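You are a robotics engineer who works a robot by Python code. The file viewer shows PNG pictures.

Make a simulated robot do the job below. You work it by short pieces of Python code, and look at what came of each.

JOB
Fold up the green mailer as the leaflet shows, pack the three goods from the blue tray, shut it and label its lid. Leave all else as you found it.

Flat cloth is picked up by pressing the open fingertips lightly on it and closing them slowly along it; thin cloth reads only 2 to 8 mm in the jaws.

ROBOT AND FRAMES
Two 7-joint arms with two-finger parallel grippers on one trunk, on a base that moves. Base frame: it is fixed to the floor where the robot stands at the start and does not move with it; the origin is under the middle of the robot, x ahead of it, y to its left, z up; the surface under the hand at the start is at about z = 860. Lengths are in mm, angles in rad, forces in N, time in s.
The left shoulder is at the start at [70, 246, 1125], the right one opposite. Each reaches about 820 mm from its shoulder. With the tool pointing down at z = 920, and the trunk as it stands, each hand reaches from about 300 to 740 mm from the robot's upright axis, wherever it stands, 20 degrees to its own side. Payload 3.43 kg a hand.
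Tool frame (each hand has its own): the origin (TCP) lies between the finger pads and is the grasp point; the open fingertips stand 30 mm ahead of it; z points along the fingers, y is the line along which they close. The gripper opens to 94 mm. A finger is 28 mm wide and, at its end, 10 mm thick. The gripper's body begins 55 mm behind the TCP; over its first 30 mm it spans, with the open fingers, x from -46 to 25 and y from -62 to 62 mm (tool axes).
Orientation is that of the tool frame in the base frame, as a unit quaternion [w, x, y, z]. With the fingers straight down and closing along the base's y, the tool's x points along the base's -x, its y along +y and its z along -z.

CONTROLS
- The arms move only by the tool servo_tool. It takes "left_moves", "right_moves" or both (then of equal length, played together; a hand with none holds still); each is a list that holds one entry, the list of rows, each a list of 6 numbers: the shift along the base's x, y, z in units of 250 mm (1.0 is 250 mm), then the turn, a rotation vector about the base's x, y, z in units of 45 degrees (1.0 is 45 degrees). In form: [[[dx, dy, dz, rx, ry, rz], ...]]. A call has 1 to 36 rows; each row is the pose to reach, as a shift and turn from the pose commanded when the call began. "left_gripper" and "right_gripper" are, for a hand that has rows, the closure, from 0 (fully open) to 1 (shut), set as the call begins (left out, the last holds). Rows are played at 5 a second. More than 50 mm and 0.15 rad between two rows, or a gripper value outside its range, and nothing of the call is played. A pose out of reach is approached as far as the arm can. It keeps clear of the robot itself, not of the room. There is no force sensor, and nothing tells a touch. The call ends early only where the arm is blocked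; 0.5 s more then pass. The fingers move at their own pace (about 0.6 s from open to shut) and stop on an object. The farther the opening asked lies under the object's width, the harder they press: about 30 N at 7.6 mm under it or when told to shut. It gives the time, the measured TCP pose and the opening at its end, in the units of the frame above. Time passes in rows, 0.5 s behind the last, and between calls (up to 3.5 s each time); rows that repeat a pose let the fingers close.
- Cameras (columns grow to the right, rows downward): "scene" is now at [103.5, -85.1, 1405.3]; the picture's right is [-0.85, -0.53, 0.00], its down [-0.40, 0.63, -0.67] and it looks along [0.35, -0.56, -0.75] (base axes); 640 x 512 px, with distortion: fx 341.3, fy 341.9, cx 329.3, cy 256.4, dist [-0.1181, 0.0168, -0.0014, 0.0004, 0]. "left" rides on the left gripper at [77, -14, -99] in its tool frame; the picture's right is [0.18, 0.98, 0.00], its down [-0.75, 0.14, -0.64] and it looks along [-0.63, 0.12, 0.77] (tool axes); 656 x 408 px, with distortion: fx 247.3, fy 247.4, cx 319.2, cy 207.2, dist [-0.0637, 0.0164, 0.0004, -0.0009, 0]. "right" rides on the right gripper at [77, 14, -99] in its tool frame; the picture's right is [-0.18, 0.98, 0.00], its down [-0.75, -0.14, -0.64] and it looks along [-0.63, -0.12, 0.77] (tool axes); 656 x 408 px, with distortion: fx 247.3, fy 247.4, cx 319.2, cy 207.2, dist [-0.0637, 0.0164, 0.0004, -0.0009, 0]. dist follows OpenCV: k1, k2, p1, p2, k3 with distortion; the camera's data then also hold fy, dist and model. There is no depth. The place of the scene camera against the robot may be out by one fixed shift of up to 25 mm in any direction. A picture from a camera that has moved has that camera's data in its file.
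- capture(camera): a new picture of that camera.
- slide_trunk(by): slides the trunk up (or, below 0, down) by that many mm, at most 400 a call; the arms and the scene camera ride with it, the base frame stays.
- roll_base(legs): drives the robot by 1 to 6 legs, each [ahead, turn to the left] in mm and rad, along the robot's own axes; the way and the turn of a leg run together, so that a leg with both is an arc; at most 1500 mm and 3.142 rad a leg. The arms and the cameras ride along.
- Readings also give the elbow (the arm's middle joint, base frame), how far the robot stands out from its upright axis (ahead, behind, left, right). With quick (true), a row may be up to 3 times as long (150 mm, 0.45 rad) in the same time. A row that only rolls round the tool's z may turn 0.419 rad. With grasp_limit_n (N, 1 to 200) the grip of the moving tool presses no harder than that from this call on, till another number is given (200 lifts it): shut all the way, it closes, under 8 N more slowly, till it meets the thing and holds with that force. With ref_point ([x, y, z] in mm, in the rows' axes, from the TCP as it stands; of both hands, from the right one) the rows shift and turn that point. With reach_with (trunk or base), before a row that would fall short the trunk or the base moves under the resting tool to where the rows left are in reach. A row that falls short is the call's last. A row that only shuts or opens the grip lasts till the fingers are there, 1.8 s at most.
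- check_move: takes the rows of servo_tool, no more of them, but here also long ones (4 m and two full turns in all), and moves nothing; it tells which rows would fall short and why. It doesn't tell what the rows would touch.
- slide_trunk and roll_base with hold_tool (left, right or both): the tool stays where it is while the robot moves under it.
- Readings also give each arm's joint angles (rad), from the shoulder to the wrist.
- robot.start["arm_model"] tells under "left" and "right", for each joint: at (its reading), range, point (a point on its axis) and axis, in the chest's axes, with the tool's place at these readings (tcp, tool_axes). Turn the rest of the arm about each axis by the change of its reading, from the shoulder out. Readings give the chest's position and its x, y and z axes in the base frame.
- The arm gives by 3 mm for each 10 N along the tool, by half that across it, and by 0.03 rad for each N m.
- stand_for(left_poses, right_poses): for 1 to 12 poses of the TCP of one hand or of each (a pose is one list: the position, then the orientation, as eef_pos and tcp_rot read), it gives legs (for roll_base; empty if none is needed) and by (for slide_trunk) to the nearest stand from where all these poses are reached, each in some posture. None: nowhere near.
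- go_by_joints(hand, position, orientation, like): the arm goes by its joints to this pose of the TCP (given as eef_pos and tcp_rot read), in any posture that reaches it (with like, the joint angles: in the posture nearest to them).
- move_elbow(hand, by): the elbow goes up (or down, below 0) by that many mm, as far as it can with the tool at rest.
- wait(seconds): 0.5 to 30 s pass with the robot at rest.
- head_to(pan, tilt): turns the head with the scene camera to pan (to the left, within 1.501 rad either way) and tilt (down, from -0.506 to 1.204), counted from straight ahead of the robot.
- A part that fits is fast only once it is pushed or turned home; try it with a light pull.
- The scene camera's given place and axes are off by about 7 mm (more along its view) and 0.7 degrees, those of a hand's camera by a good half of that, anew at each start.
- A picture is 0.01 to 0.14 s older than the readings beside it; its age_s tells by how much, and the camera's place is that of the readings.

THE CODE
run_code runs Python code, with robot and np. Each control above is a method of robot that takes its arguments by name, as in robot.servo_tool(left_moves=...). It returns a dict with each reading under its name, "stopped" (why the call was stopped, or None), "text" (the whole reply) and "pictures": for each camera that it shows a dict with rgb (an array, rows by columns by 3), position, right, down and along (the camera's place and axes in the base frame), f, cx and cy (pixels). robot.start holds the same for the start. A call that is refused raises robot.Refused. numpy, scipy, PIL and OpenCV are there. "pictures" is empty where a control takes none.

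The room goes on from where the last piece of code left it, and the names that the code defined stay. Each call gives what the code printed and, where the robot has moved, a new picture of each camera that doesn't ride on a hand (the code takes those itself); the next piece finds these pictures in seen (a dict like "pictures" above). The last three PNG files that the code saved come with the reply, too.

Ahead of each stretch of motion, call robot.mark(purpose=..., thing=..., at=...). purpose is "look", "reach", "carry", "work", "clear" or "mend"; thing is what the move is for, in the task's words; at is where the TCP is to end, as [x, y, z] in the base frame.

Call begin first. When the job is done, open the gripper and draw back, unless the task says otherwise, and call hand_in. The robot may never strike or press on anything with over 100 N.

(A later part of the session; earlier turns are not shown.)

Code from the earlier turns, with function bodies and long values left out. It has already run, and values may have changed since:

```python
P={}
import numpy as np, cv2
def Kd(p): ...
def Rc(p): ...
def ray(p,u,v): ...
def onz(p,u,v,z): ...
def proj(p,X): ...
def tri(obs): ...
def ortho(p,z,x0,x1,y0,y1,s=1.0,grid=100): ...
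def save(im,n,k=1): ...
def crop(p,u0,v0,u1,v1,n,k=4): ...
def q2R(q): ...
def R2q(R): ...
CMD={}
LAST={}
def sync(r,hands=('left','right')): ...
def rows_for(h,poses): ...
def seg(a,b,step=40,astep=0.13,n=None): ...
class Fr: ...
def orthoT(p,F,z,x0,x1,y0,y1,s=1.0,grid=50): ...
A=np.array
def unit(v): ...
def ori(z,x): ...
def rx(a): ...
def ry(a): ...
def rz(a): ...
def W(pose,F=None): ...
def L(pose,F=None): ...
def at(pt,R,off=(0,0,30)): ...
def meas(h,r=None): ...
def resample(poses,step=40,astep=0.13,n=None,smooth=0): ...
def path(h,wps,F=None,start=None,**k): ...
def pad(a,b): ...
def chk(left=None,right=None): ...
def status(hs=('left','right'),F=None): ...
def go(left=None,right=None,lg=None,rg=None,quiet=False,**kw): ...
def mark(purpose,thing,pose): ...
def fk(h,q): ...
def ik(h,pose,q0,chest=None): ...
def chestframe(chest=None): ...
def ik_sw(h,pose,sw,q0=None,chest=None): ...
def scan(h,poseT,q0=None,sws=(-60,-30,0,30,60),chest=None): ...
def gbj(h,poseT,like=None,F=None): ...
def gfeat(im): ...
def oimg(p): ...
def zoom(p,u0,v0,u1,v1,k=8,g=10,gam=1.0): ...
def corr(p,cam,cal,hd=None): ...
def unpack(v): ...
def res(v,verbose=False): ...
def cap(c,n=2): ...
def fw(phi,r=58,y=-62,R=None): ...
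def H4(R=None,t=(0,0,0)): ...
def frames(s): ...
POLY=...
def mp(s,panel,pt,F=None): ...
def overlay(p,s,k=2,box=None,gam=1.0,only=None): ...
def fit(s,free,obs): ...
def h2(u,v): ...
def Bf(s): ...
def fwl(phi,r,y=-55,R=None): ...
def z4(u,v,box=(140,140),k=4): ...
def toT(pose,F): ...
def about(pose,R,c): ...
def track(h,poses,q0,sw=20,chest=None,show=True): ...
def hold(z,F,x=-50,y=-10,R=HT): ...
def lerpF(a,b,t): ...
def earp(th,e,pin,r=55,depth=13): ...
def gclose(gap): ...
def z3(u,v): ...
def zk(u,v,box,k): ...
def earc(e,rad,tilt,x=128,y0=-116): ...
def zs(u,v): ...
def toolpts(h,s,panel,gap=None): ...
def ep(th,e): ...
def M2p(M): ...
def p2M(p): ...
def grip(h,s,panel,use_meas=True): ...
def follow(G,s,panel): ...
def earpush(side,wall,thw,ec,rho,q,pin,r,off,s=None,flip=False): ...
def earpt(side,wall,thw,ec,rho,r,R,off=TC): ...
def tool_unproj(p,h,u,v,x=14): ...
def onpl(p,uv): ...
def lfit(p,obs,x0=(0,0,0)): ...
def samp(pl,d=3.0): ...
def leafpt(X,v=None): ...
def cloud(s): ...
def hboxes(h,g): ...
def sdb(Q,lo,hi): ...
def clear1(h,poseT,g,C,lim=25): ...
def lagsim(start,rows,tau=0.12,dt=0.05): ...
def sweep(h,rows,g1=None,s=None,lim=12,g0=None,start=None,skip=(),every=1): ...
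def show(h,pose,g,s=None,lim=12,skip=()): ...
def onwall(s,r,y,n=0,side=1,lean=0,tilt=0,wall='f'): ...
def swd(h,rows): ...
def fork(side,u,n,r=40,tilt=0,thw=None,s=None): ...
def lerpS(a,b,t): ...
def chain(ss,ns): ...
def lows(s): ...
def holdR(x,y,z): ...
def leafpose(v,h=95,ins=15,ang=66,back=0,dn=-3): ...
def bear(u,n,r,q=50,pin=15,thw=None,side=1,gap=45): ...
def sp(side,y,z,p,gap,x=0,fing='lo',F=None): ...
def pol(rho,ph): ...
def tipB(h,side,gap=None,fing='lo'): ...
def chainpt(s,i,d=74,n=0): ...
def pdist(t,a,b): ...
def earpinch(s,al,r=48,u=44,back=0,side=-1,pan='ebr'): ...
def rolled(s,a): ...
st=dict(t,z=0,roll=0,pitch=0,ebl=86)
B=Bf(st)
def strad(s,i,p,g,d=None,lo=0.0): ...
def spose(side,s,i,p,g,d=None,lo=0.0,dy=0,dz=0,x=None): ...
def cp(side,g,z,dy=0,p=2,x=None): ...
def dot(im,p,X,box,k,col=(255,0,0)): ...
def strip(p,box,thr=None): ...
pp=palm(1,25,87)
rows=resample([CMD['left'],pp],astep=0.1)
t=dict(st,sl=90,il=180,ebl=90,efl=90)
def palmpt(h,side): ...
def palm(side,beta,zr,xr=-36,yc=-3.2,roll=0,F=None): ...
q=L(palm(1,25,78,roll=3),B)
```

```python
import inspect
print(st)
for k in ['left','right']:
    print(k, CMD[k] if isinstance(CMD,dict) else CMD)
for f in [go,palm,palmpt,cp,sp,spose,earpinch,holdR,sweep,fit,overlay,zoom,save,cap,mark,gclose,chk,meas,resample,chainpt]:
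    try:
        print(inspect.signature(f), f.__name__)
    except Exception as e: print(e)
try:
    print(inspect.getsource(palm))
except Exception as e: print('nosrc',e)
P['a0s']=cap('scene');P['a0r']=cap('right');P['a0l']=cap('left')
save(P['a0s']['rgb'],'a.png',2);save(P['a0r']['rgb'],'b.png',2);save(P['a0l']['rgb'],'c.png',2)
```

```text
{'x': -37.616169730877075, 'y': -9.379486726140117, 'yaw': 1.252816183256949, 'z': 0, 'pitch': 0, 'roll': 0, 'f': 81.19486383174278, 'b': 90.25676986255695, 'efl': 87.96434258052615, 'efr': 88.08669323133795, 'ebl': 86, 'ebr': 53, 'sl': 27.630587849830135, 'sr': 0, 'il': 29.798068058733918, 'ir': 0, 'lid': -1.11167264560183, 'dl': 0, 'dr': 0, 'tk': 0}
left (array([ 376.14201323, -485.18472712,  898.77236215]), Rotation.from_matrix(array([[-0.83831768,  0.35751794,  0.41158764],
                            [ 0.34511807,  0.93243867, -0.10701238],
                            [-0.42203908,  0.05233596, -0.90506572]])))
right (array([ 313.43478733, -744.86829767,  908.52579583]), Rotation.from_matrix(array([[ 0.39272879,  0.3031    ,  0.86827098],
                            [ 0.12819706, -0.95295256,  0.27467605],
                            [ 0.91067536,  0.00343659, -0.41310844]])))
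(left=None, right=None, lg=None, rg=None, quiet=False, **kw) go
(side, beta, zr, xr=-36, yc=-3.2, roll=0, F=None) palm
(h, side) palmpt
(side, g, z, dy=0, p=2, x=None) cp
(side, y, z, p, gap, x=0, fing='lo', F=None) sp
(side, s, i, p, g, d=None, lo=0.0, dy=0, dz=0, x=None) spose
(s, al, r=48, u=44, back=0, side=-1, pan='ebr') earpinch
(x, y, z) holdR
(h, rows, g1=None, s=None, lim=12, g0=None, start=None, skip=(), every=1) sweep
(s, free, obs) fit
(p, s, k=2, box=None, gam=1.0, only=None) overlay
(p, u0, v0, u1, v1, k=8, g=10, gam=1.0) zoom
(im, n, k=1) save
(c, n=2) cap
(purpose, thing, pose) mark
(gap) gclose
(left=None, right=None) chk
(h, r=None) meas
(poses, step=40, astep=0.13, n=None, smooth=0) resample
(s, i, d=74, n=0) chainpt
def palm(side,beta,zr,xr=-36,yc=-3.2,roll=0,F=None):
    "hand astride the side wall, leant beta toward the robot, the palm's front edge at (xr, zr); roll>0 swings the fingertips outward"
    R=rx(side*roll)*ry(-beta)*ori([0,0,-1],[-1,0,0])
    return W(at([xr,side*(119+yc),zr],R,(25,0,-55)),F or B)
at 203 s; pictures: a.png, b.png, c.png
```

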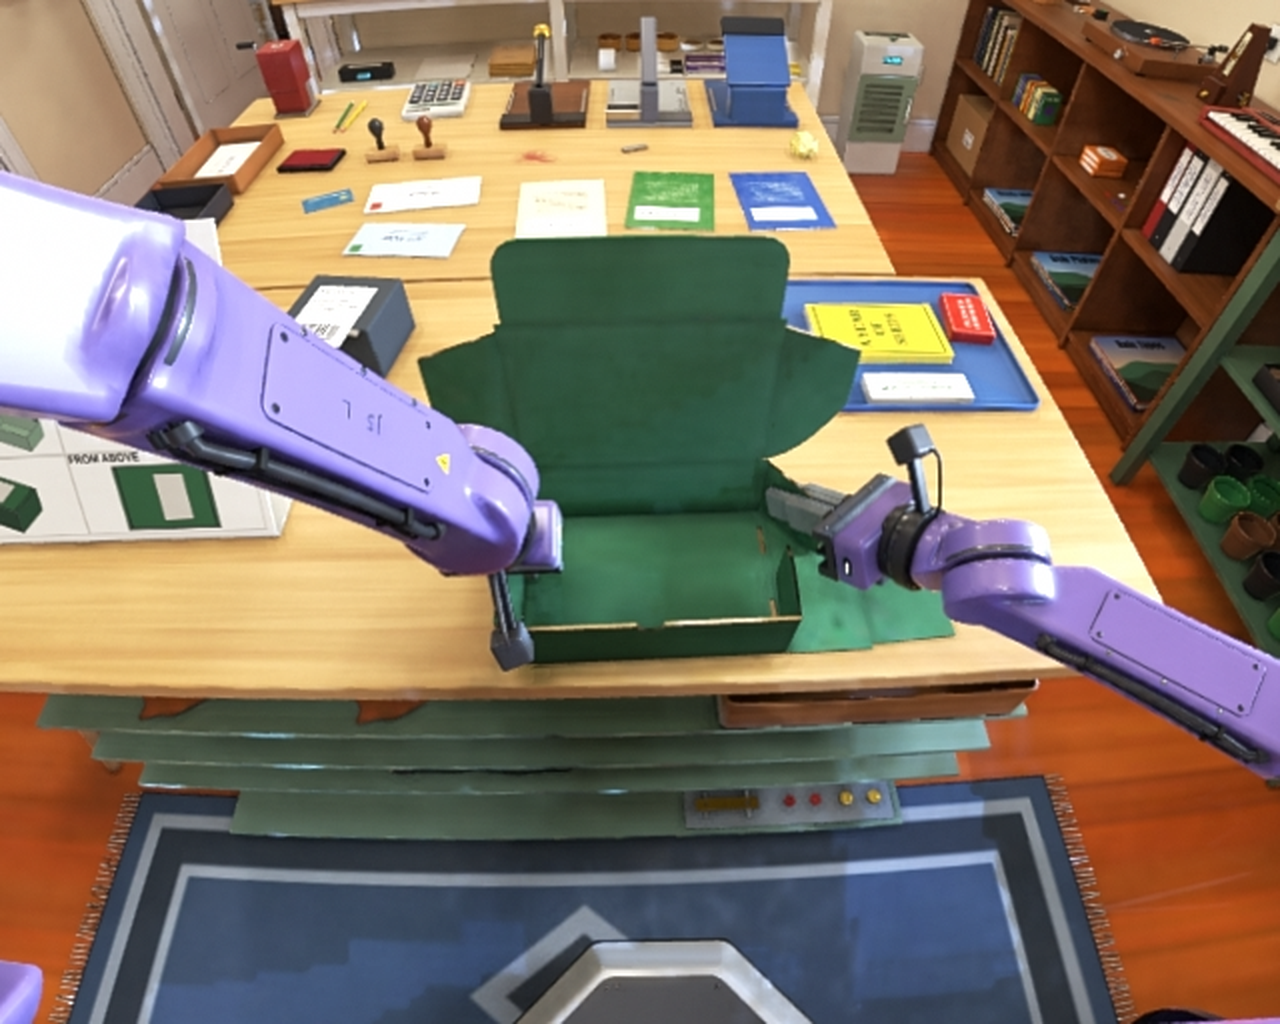

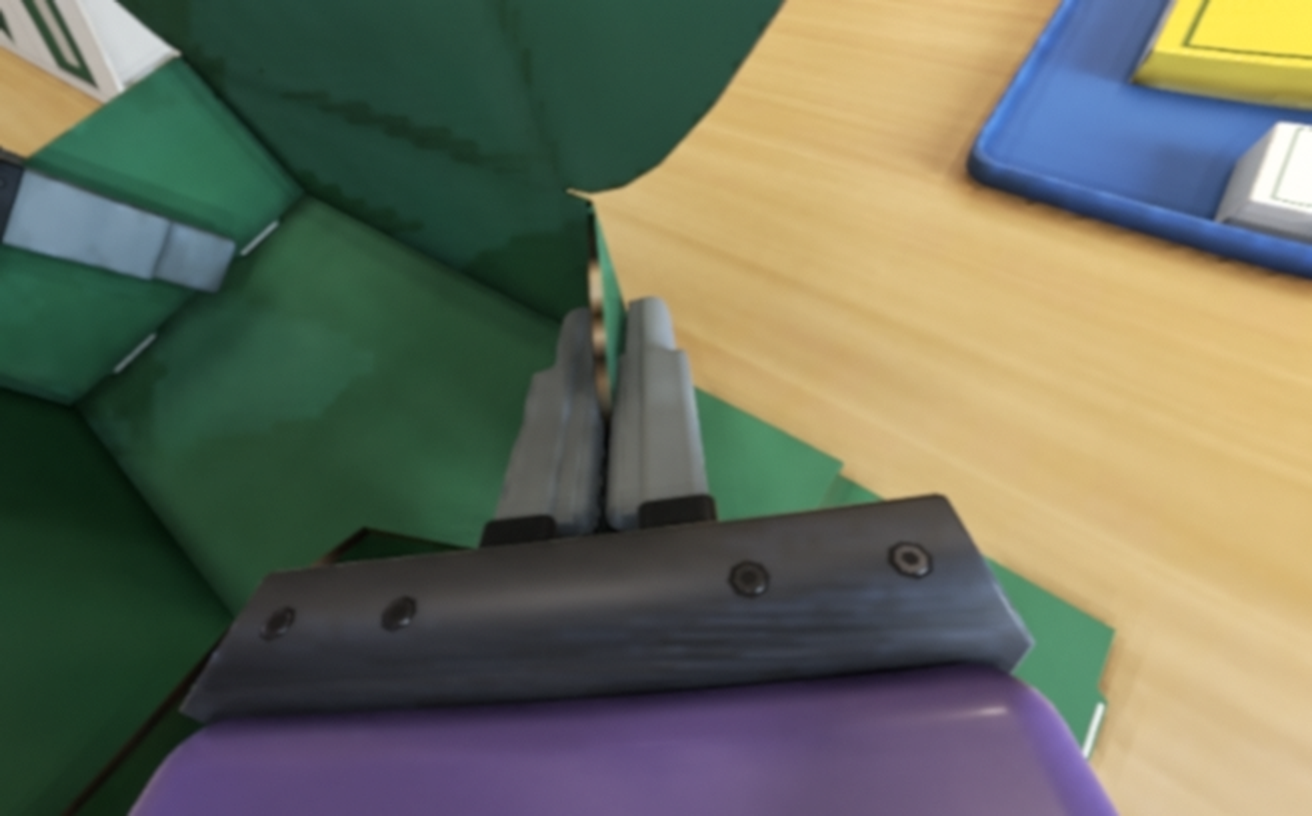

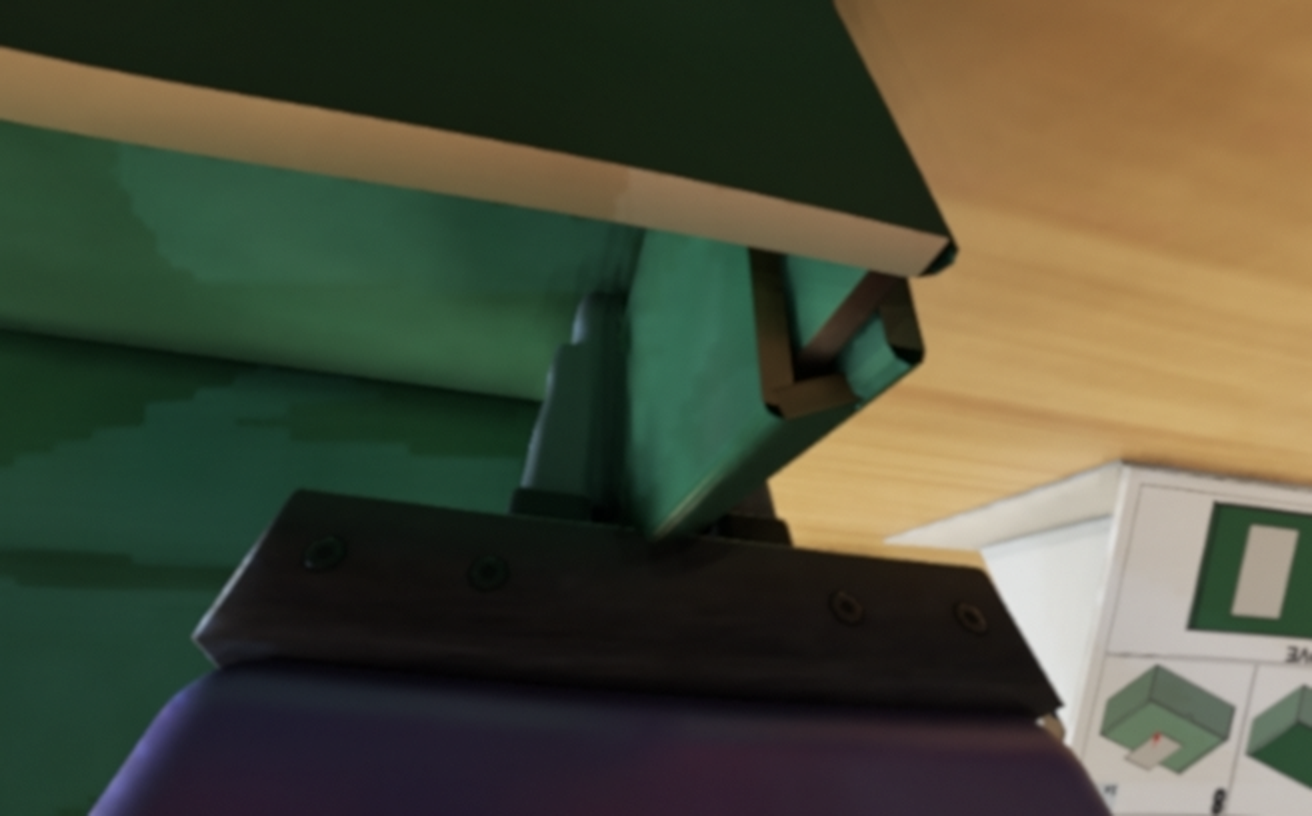

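```python
print(POLY)
save(zoom(P['a0r'],20,80,180,220,k=7),'a.png')
save(zoom(P['a0l'],330,100,490,240,k=7,gam=0.6),'b.png')
```

```text
{'base': [(-79, -119), (-79, 119), (79, 119), (79, -119)], 'f': [(0, -117), (-74, -117), (-74, -10), (-67, -7), (-64, 0), (-67, 7), (-74, 10), (-74, 117), (0, 117)], 'b': [(0, -117), (74, -117), (74, 117), (0, 117)], 'lid': [(0, -109), (154, -109), (154, 109), (0, 109)], 'tk': [(0, -104), (50, -104), (63, -99), (68, -86), (68, 86), (63, 99), (50, 104), (0, 104)], 'efl': [(-3, 0), (-3, 74), (-57, 74), (-69, 52), (-72, 0)], 'ebl': [(3, 0), (3, 74), (57, 74), (69, 52), (72, 0)], 'sl': [(-80, 0), (-80, 76), (80, 76), (80, 0)], 'gl': [(-76, 0), (-76, 5.5), (76, 5.5), (76, 0)], 'il': [(-76, 0), (-73, 74), (-57, 74), (-55, 79), (-29, 79), (-27, 74), (27, 74), (29, 79), (55, 79), (57, 74), (73, 74), (76, 0)], 'dl': [(1, 0), (5, 13), (17, 32), (42, 53), (66, 66), (124, 66), (146, 0)], 'efr': [(-3, 0), (-3, -74), (-57, -74), (-69, -52), (-72, 0)], 'ebr': [(3, 0), (3, -74), (57, -74), (69, -52), (72, 0)], 'sr': [(-80, 0), (-80, -76), (80, -76), (80, 0)], 'gr': [(-76, 0), (-76, -5.5), (76, -5.5), (76, 0)], 'ir': [(-76, 0), (-73, -74), (-57, -74), (-55, -79), (-29, -79), (-27, -74), (27, -74), (29, -79), (55, -79), (57, -74), (73, -74), (76, 0)], 'dr': [(1, 0), (5, -13), (17, -32), (42, -53), (66, -66), (124, -66), (146, 0)]}
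at 203 s; pictures: a.png, b.png
```

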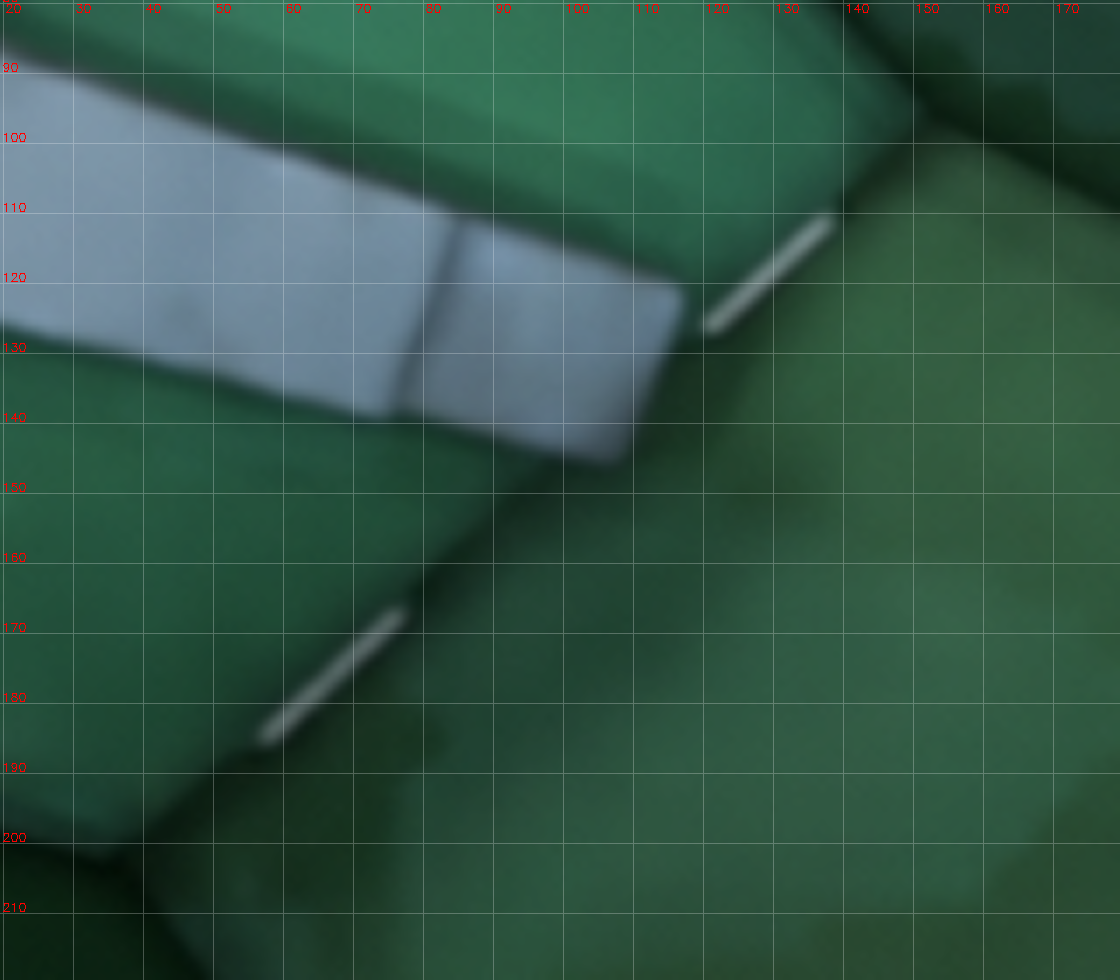

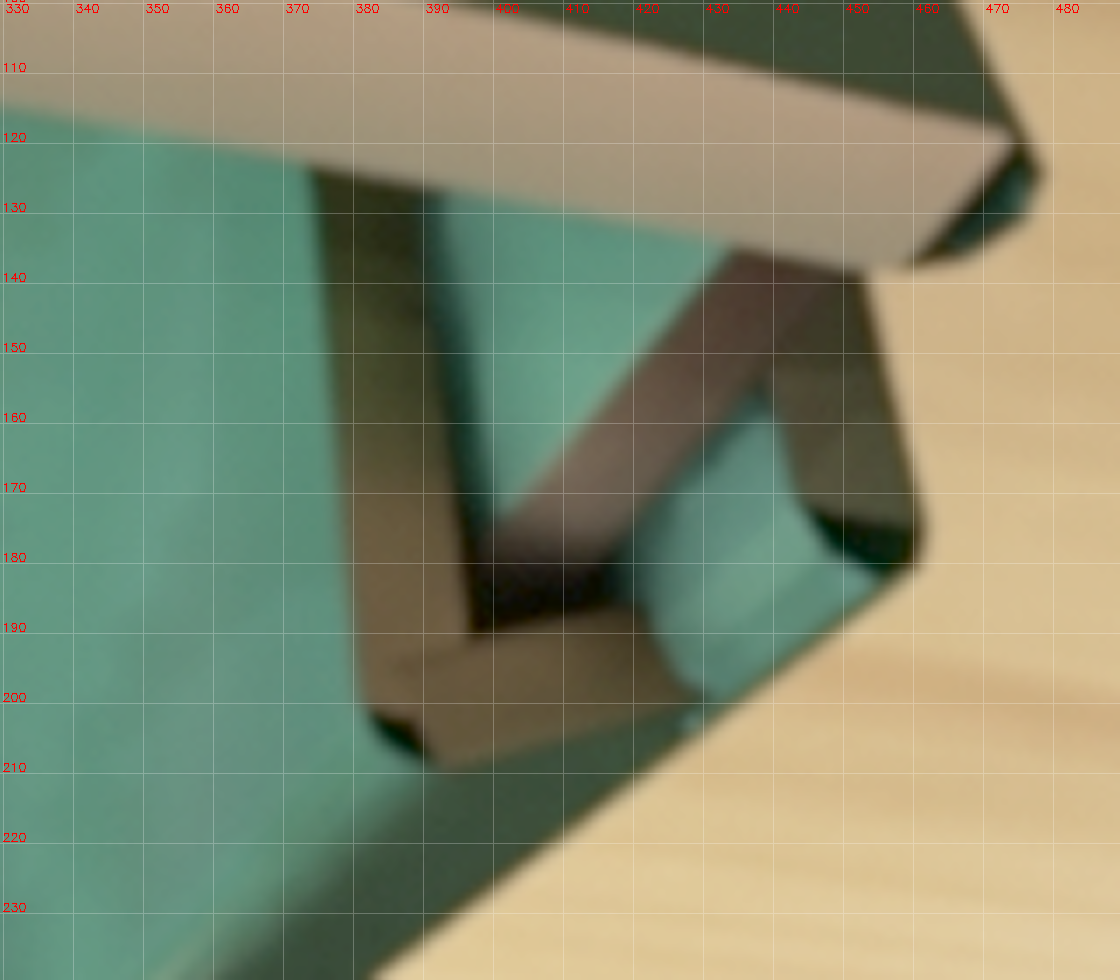

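```python
tg=palm(1,25,67,yc=0.5,roll=3)
mark('work','left inner wall of the green mailer: press its top down',tg)
r=go(left=[palm(1,25,73,yc=0.5,roll=3),tg,tg])
print(palmpt('left',1)); status(F=B)
m=L(meas('left'),B); print('tip corners',[(m[0]+m[1].apply([14,y,30])).round(1) for y in (-6.6,-16.6,6.6,16.6)])
P['a1r']=cap('right');P['a1l']=cap('left')
save(np.hstack([zoom(P['a0r'],20,80,180,220,k=5),zoom(P['a1r'],20,80,180,220,k=5)]),'a.png')
save(np.hstack([zoom(P['a0l'],300,60,500,290,k=4,gam=0.6),zoom(P['a1l'],300,60,500,290,k=4,gam=0.6)]),'b.png')
```

```text
t 203.5 chest [-528.2   -7.2  273.6]
left tcp [-33.4 111.9  37.4] err [-3.  -0.5  9.6] aerr [-1.9  1.  -0.4] z [ 0.41  0.02 -0.91] gap 13.8 q [ 2.5  -0.01  0.36  2.08 -1.33 -0.4   1.74] elb [-252.  219.  484.]
right tcp [   8.6 -151.6   50.6] err [-1.3  0.1  2.1] aerr [ 0.5 -0.4  0.2] z [ 0.7   0.59 -0.4 ] gap 6.7 q [ 0.67  1.07  2.12  2.07 -2.33 -0.47 -2.58] elb [-355. -501.  148.]
[-38.3   1.7  77.5]
left tcp [  6.9 121.1  37.4] err [-3.  -0.4  9.6] aerr [-1.8  1.  -0.4] z [ 0.41  0.02 -0.91] gap 13.8 q [ 2.5  -0.01  0.36  2.08 -1.33 -0.4   1.74] elb [-209.  233.  484.]
right tcp [  43.1 -143.2   50.6] err [-1.3  0.1  2.1] aerr [ 0.5 -0.5  0.2] z [ 0.71  0.57 -0.4 ] gap 6.7 q [ 0.67  1.07  2.12  2.07 -2.33 -0.47 -2.58] elb [-328. -485.  148.]
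tip corners [array([  6.3, 115.2,   4.2]), array([  6.2, 105.2,   4. ]), array([  6.4, 128.4,   4.4]), array([  6.4, 138.4,   4.6])]
at 203 s; pictures: scene, a.png, b.png
```

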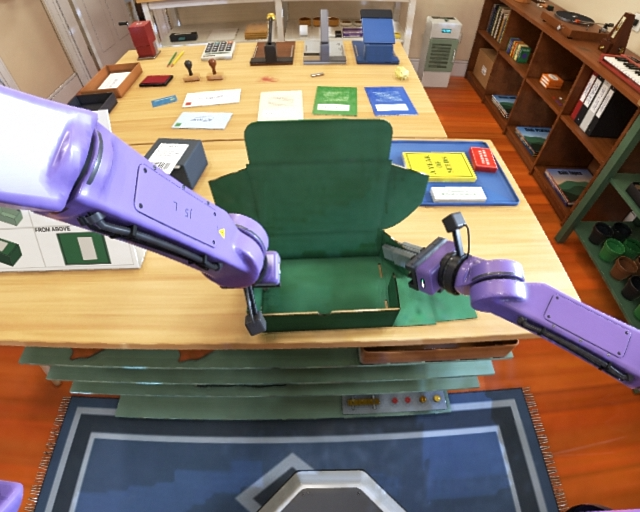

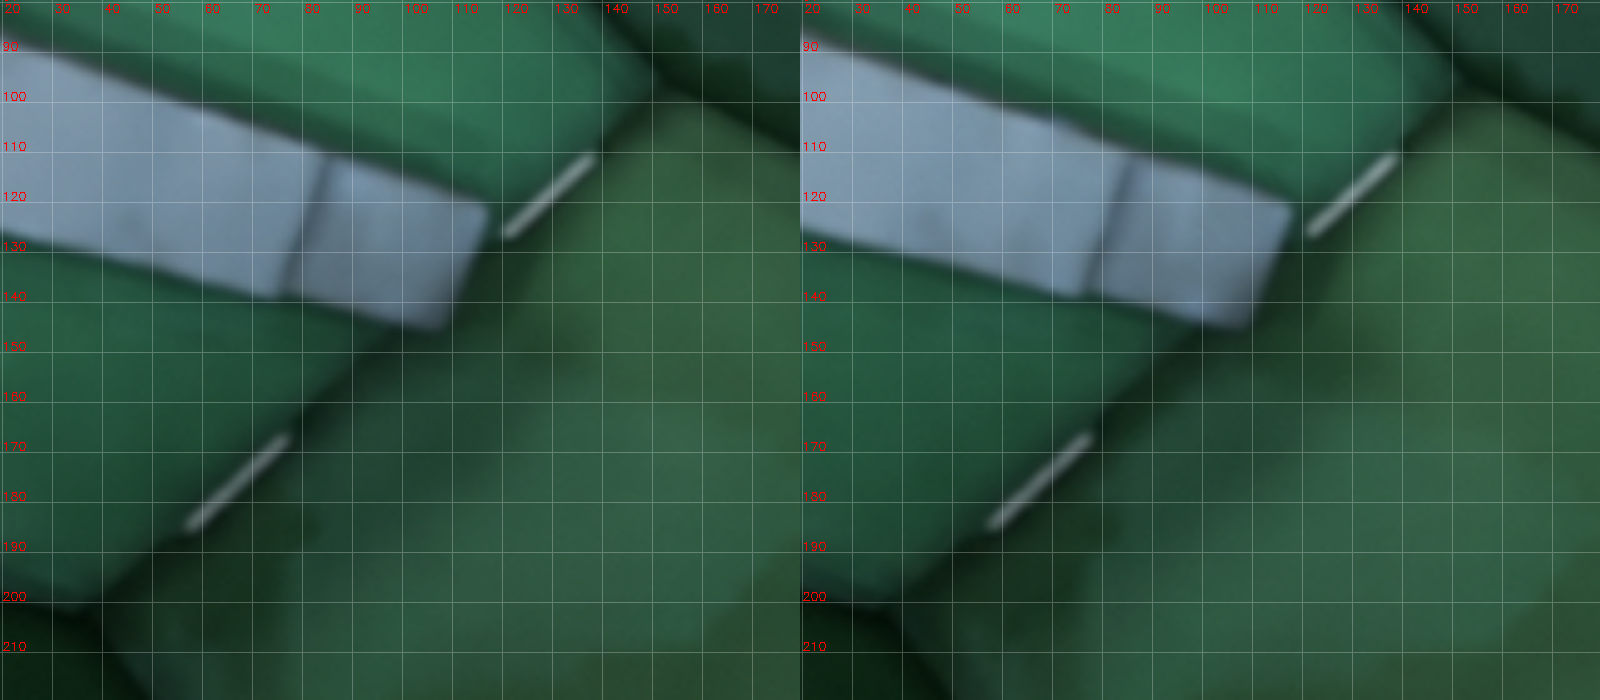

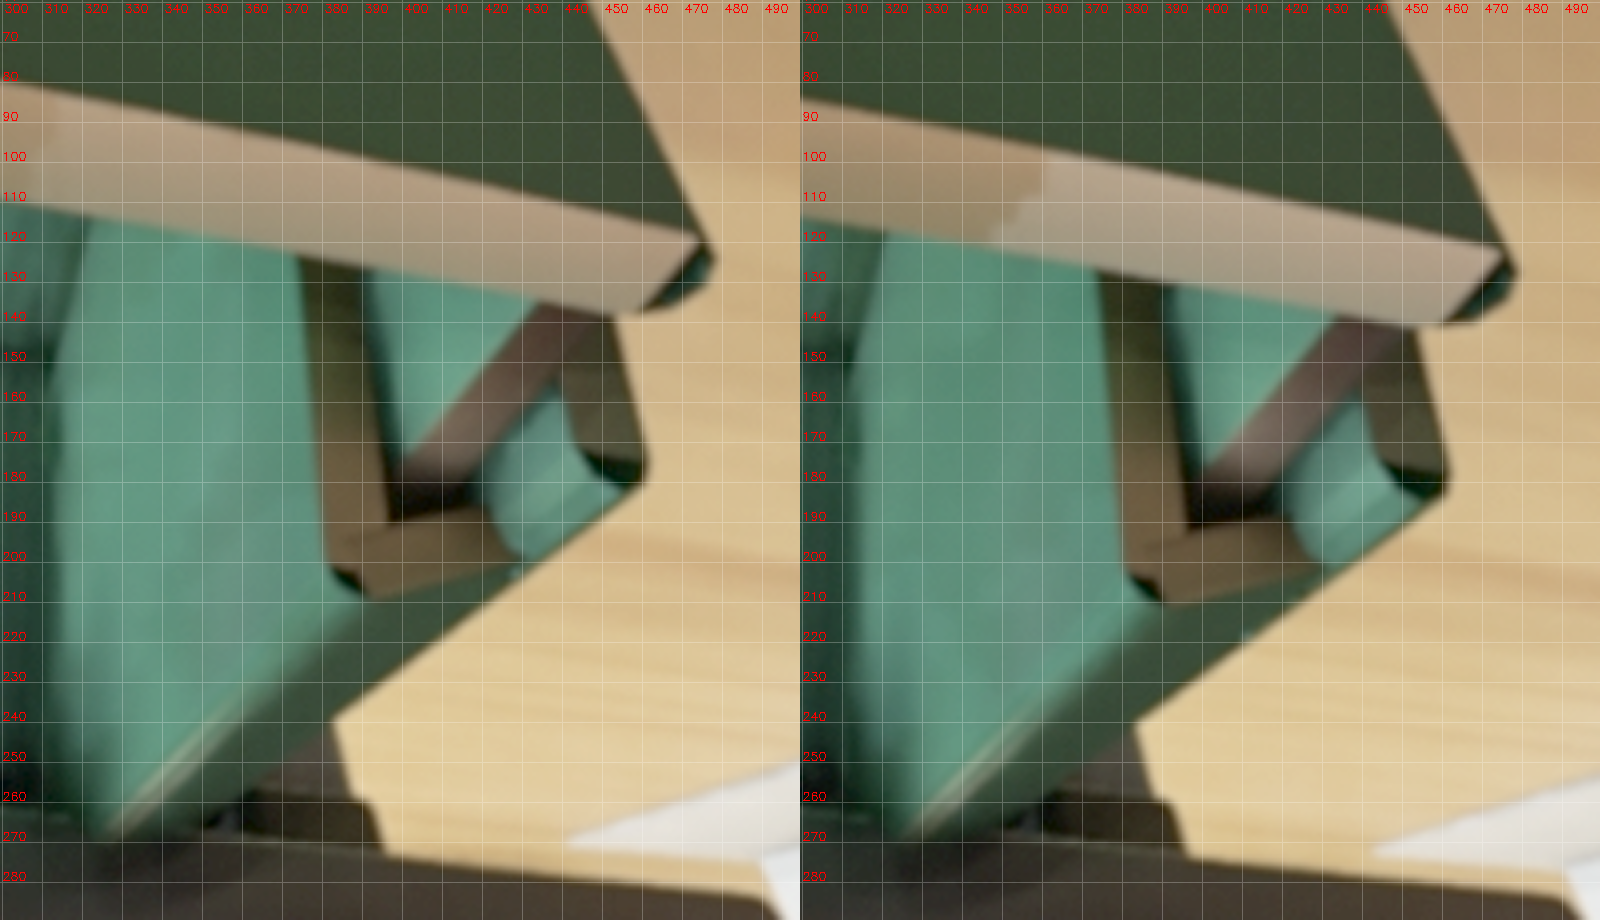

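```python
print(list(P.keys())[-60:])
p=P['a1r']; print({k:(v if k!='rgb' else None) for k,v in p.items()})
save(zoom(p,230,85,370,280,k=6,gam=0.7),'a.png')
save(zoom(P['a1l'],230,120,410,290,k=6,gam=0.5),'b.png')
save(zoom(p,0,20,160,160,k=7,gam=0.7),'c.png')
```

```text
['n2l', 'n2s', 'o1l', 'o1s', 'o2l', 'o2s', 'o2r', 'o3l', 'o4l', 'o5l', 'o5s', 'o6l', 'o6s', 'o7l', 'o7s', 'o8l', 'o8s', 'o9l', 'o9s', 'o9r', 'p1r', 'p1s', 'p1l', 'p2r', 'p2s', 'p3r', 'p3s', 'p3l', 'q1r', 'q1s', 'q1l', 'q2r', 'q2s', 'q2l', 'q3r', 'q3s', 'q3l', 'q4r', 'q5r', 'q5s', 'q5l', 'q6r', 'q6l', 'q7r', 'q7l', 'q7s', 'q8r', 'q8l', 'q8s', 'q9r', 'q10r', 'q10l', 'q10s', 'q11r', 'q11l', 'a0s', 'a0r', 'a0l', 'a1r', 'a1l']
{'position': array([ 265.10956829, -776.37794572, 1017.69912897]), 'right': array([ 0.22580507, -0.95966266, -0.16753808]), 'down': array([-0.89559448, -0.13687289, -0.42344885]), 'along': array([ 0.3833851 ,  0.24562737, -0.89031361]), 'f': 247.3, 'cx': 319.2, 'cy': 207.2, 'fy': 247.4, 'dist': array([-0.0637,  0.0164,  0.0004, -0.0009,  0.    ]), 'model': 'radial', 'age_s': 0.056, 'rgb': None}
at 203 s; pictures: a.png, b.png, c.png
```

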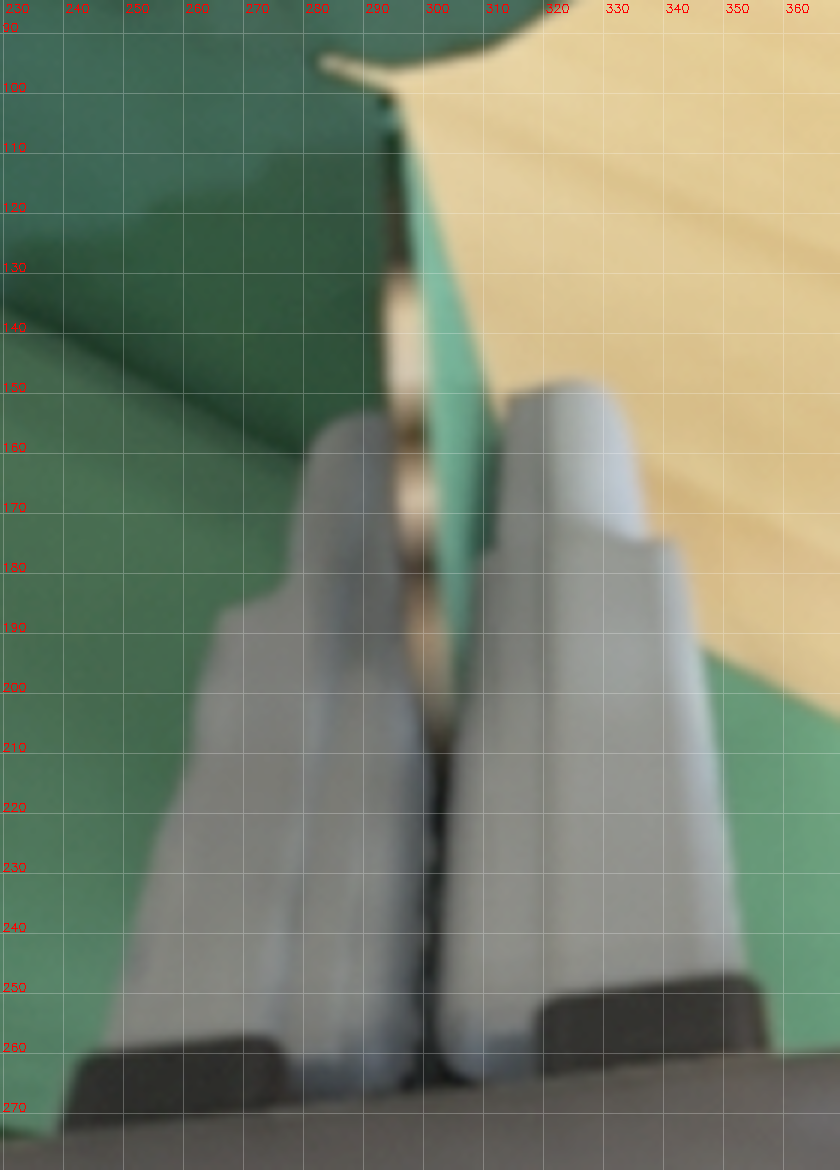

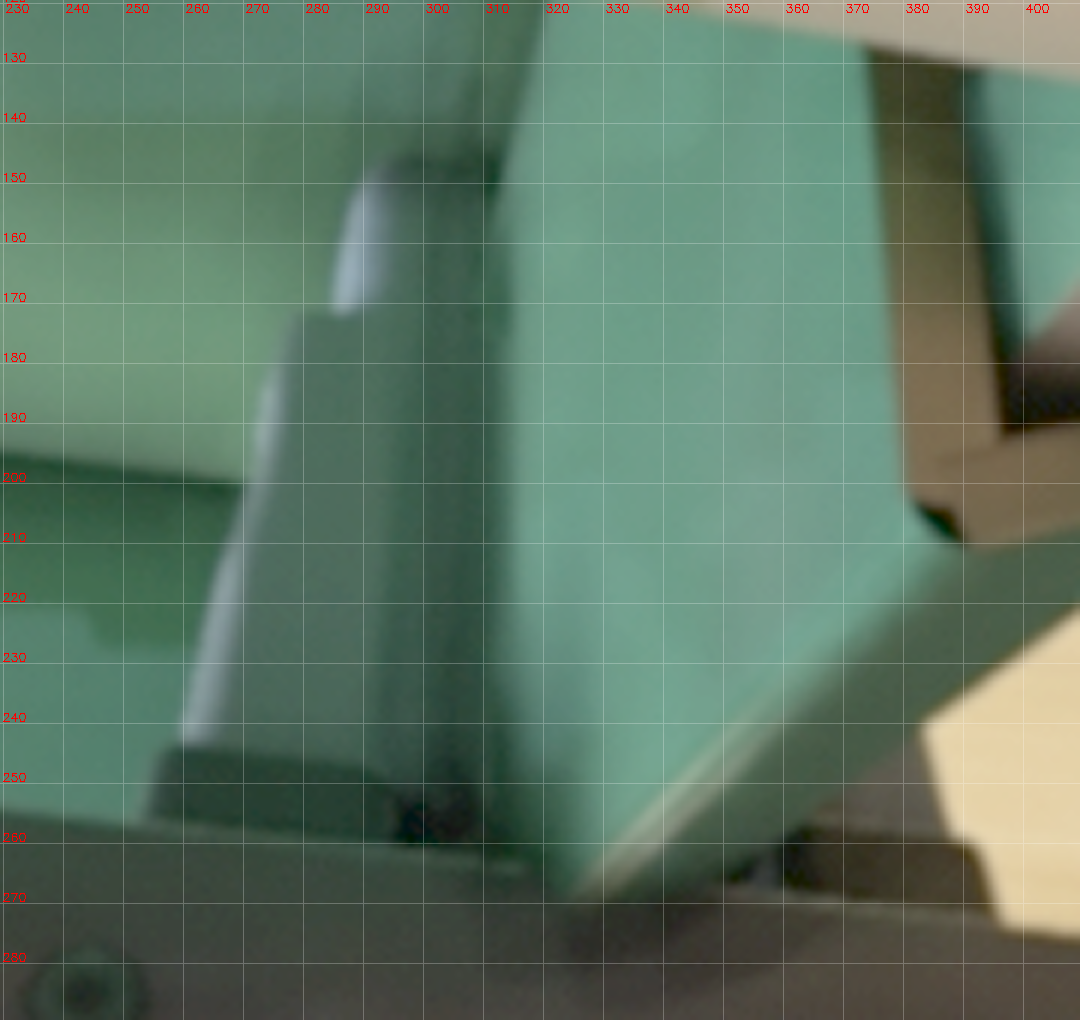

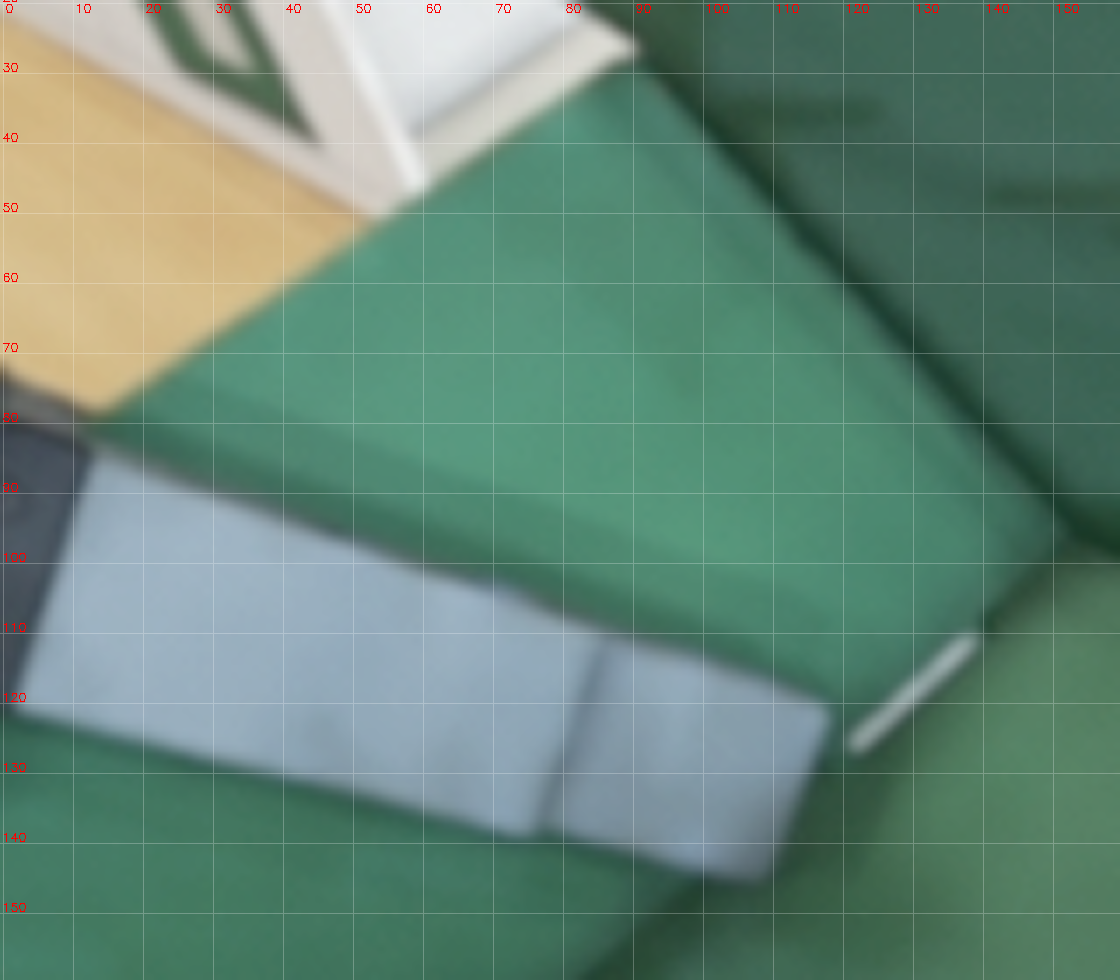

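```python
def toolpt(p,h,u,v,x=14,pose=None):
    m=pose or meas(h); o=m[1].inv().apply(A(p['position'])-m[0]); d=m[1].inv().apply(ray(p,u,v)); return (o+d*(x-o[0])/d[0]).round(1)
p=P['a1r']
for nm,pts in (('right finger inner',[(314,151),(313,160),(312,175),(309,177),(307.5,195),(305,215),(303.5,240),(302.5,258)]),('left finger inner',[(298.5,205),(300,220),(299.5,240),(299,258)]),('right outer',[(333,152),(337,173),(342,175),(354,245)]),('left outer',[(281,160),(277,182),(266,187),(247,258)])):
    print(nm,[tuple(toolpt(p,'right',*q)) for q in pts])
m=meas('right')
for z in (-55,-30,0,30): print(z,proj(p,m[0]+m[1].apply([14,0,z])).round(1))
p=P['a1l']
print('L inner finger',[tuple(toolpt(p,'left',*q)) for q in [(311,147),(311,170),(312,200),(311,230),(309,250)]])
print('L outer finger base',[tuple(toolpt(p,'left',*q)) for q in [(352,266),(362,258),(392,260),(384,241)]])
print(LAST['left_finger_gap'],LAST['right_finger_gap'])
save(zoom(P['o1l'],100,90,560,300,k=3,gam=0.7),'a.png')
save(zoom(P['q7l'],200,90,480,300,k=5,gam=0.6),'b.png')
```

```text
right finger inner [(np.float64(14.0), np.float64(2.1), np.float64(28.4)), (np.float64(14.0), np.float64(1.7), np.float64(18.8)), (np.float64(14.0), np.float64(1.5), np.float64(4.8)), (np.float64(14.0), np.float64(0.1), np.float64(3.5)), (np.float64(14.0), np.float64(-0.2), np.float64(-10.1)), (np.float64(14.0), np.float64(-0.8), np.float64(-22.6)), (np.float64(14.0), np.float64(-0.8), np.float64(-35.5)), (np.float64(14.0), np.float64(-0.8), np.float64(-43.2))]
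left finger inner [(np.float64(14.0), np.float64(-3.8), np.float64(-15.9)), (np.float64(14.0), np.float64(-2.6), np.float64(-25.0)), (np.float64(14.0), np.float64(-2.2), np.float64(-35.2)), (np.float64(14.0), np.float64(-1.9), np.float64(-43.1))]
right outer [(np.float64(14.0), np.float64(12.3), np.float64(23.6)), (np.float64(14.0), np.float64(13.2), np.float64(3.1)), (np.float64(14.0), np.float64(15.3), np.float64(0.8)), (np.float64(14.0), np.float64(16.2), np.float64(-40.6))]
left outer [(np.float64(14.0), np.float64(-16.0), np.float64(24.7)), (np.float64(14.0), np.float64(-15.5), np.float64(3.7)), (np.float64(14.0), np.float64(-20.5), np.float64(1.0)), (np.float64(14.0), np.float64(-20.4), np.float64(-40.4))]
-55 [303.2 290.5]
-30 [306.3 228.4]
0 [308.7 181.3]
30 [310.2 150.3]
L inner finger [(np.float64(14.0), np.float64(-8.0), np.float64(27.3)), (np.float64(14.0), np.float64(-7.4), np.float64(4.1)), (np.float64(14.0), np.float64(-6.4), np.float64(-18.0)), (np.float64(14.0), np.float64(-6.4), np.float64(-34.4)), (np.float64(14.0), np.float64(-6.8), np.float64(-43.3))]
L outer finger base [(np.float64(14.0), np.float64(6.7), np.float64(-47.5)), (np.float64(14.0), np.float64(10.4), np.float64(-43.9)), (np.float64(14.0), np.float64(20.9), np.float64(-43.2)), (np.float64(14.0), np.float64(19.8), np.float64(-35.0))]
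13.8 6.7
at 203 s; pictures: a.png, b.png
```

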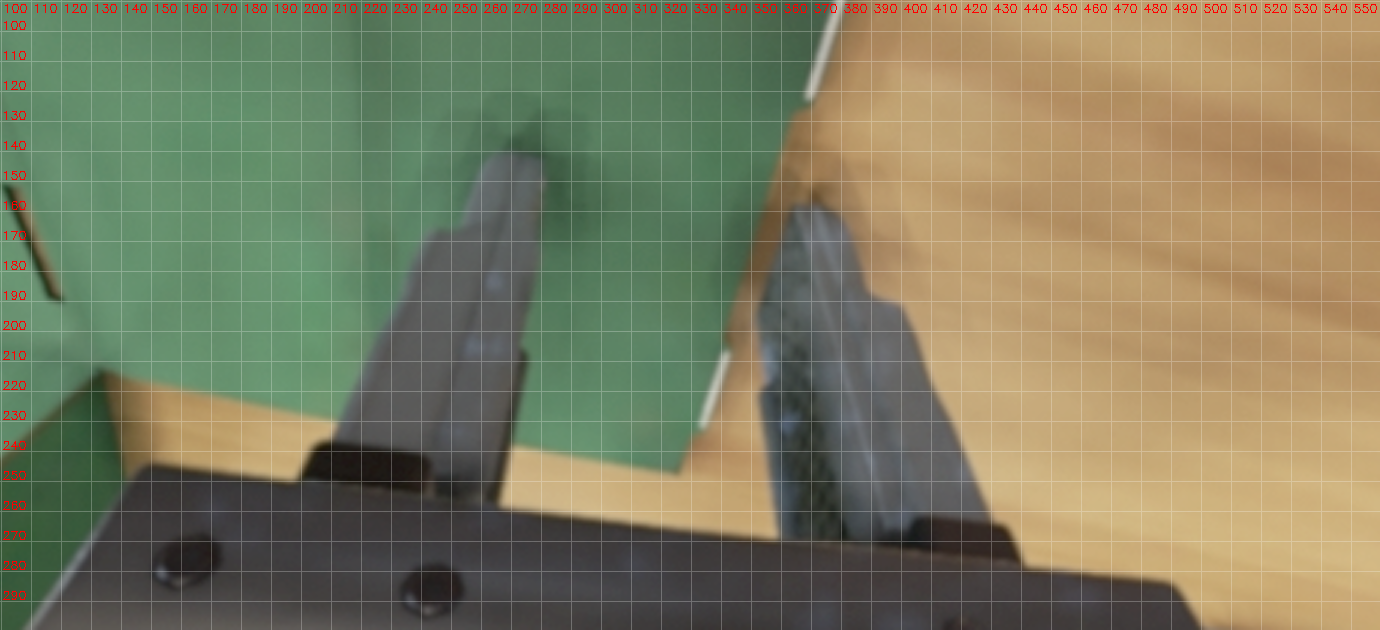

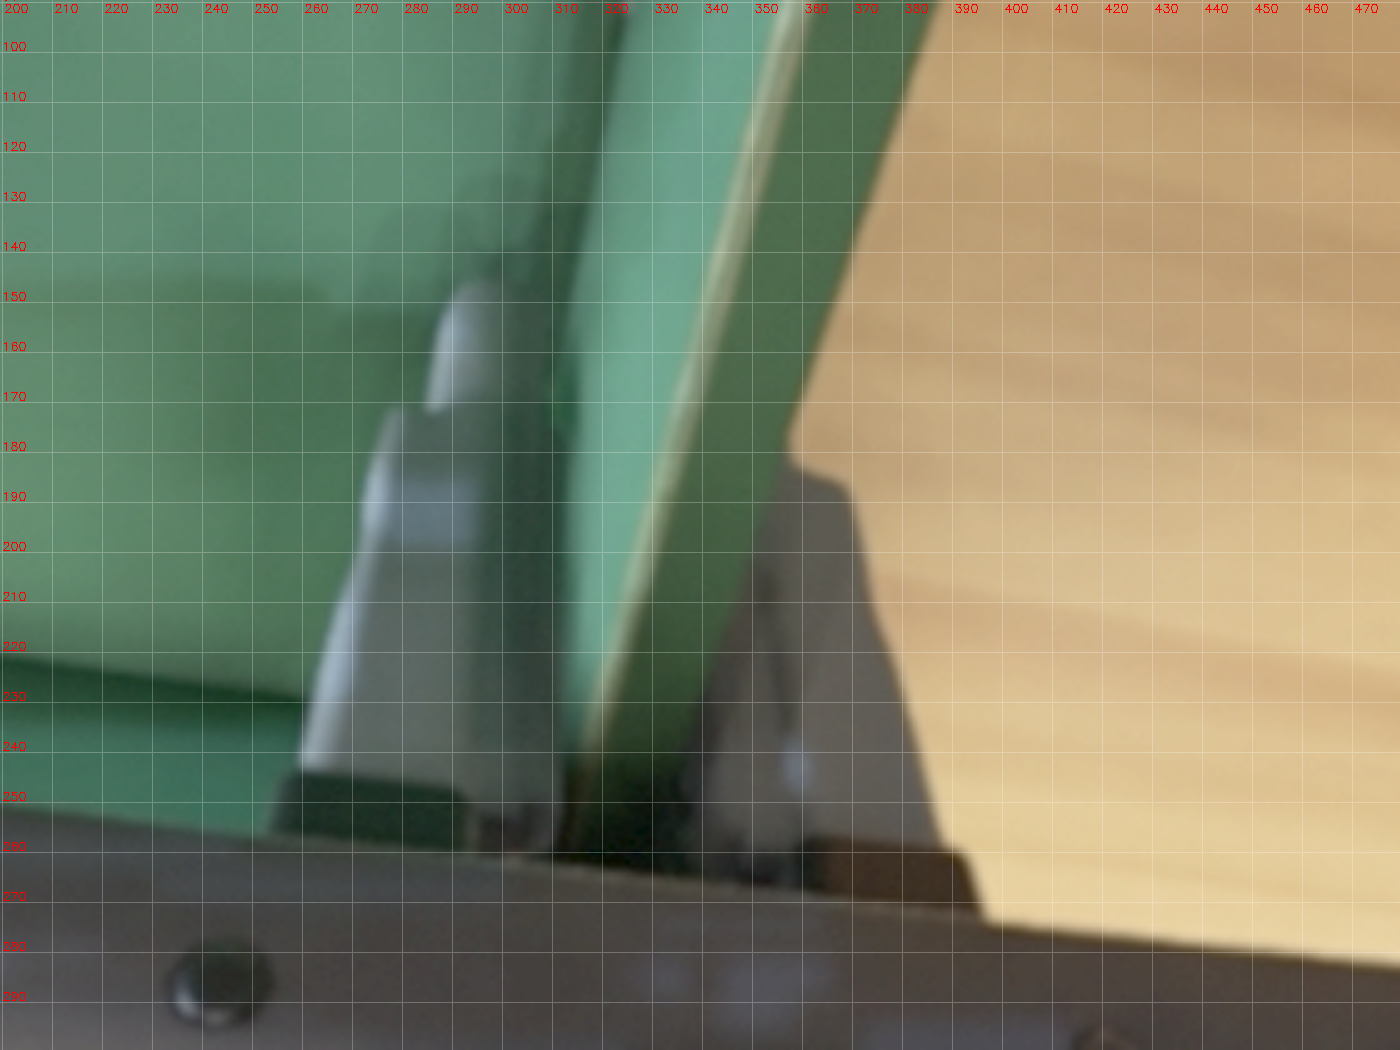

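```python
ks=['q5r','q6r','q7r','q8r','q9r','q10r','q11r','a1r']
rows=[]
for box in ((108,100,148,136),(48,158,88,194)):
    ims=[zoom(P[k],*box,k=10,g=10,gam=0.6) for k in ks]
    rows+= [np.hstack(ims[:4]),np.hstack(ims[4:])]
save(np.vstack(rows),'a.png')
def cen(p,box):
    u0,v0,u1,v1=box; im=p['rgb'][v0:v1,u0:u1].astype(float); w=im[...,0]-np.median(im[...,0]); w=np.clip(w-8,0,None)
    vv,uu=np.mgrid[v0:v1,u0:u1]; return (round((w*uu).sum()/w.sum(),2),round((w*vv).sum()/w.sum(),2),int(w.sum()))
for k in ks: print(k,cen(P[k],(118,104,146,132)),cen(P[k],(50,160,84,192)),A(P[k]['position']).round(1))
p=P['a1r']
for x in (42,-42):
    q=A([x,112.4,5.]); u=proj(p,B.w(q)); print(x,u.round(1),'dy',(proj(p,B.w(q+[0,1,0]))-u).round(2),'dz',(proj(p,B.w(q+[0,0,1]))-u).round(2),'dx',(proj(p,B.w(q+[1,0,0]))-u).round(2))
save(np.hstack([zoom(P[k],340,100,490,250,k=3,gam=0.6) for k in ['q8l','q10l','q11l','a1l']]),'b.png')
```

```text
q5r (np.float64(126.03), np.float64(122.41), 4070) (np.float64(64.7), np.float64(181.88), 3149) [ 265.1 -780.7 1018.1]
q6r (np.float64(126.23), np.float64(121.71), 4000) (np.float64(65.93), np.float64(181.44), 3113) [ 263.8 -778.  1018.8]
q7r (np.float64(126.13), np.float64(121.3), 4125) (np.float64(65.75), np.float64(181.3), 3139) [ 264.2 -778.2 1018.8]
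q8r (np.float64(130.38), np.float64(122.27), 4254) (np.float64(67.43), np.float64(182.33), 4040) [ 265.  -778.8 1017.7]
q9r (np.float64(129.6), np.float64(120.09), 4008) (np.float64(66.46), np.float64(178.23), 3328) [ 265.7 -778.2 1017.4]
q10r (np.float64(129.94), np.float64(119.57), 3314) (np.float64(66.48), np.float64(177.03), 3060) [ 263.3 -779.6 1016.8]
q11r (np.float64(130.02), np.float64(118.61), 3029) (np.float64(66.82), np.float64(176.14), 2876) [ 265.1 -779.5 1016.9]
a1r (np.float64(131.02), np.float64(118.43), 3417) (np.float64(67.45), np.float64(175.7), 3051) [ 265.1 -776.4 1017.7]
42 [129.5 118. ] dy [-0.46 -0.27] dz [-0.76 -0.68] dx [ 0.7  -0.65]
-42 [ 66.5 177.4] dy [-0.4 -0.4] dz [-1.07 -0.53] dx [ 0.81 -0.77]
at 203 s; pictures: a.png, b.png
```

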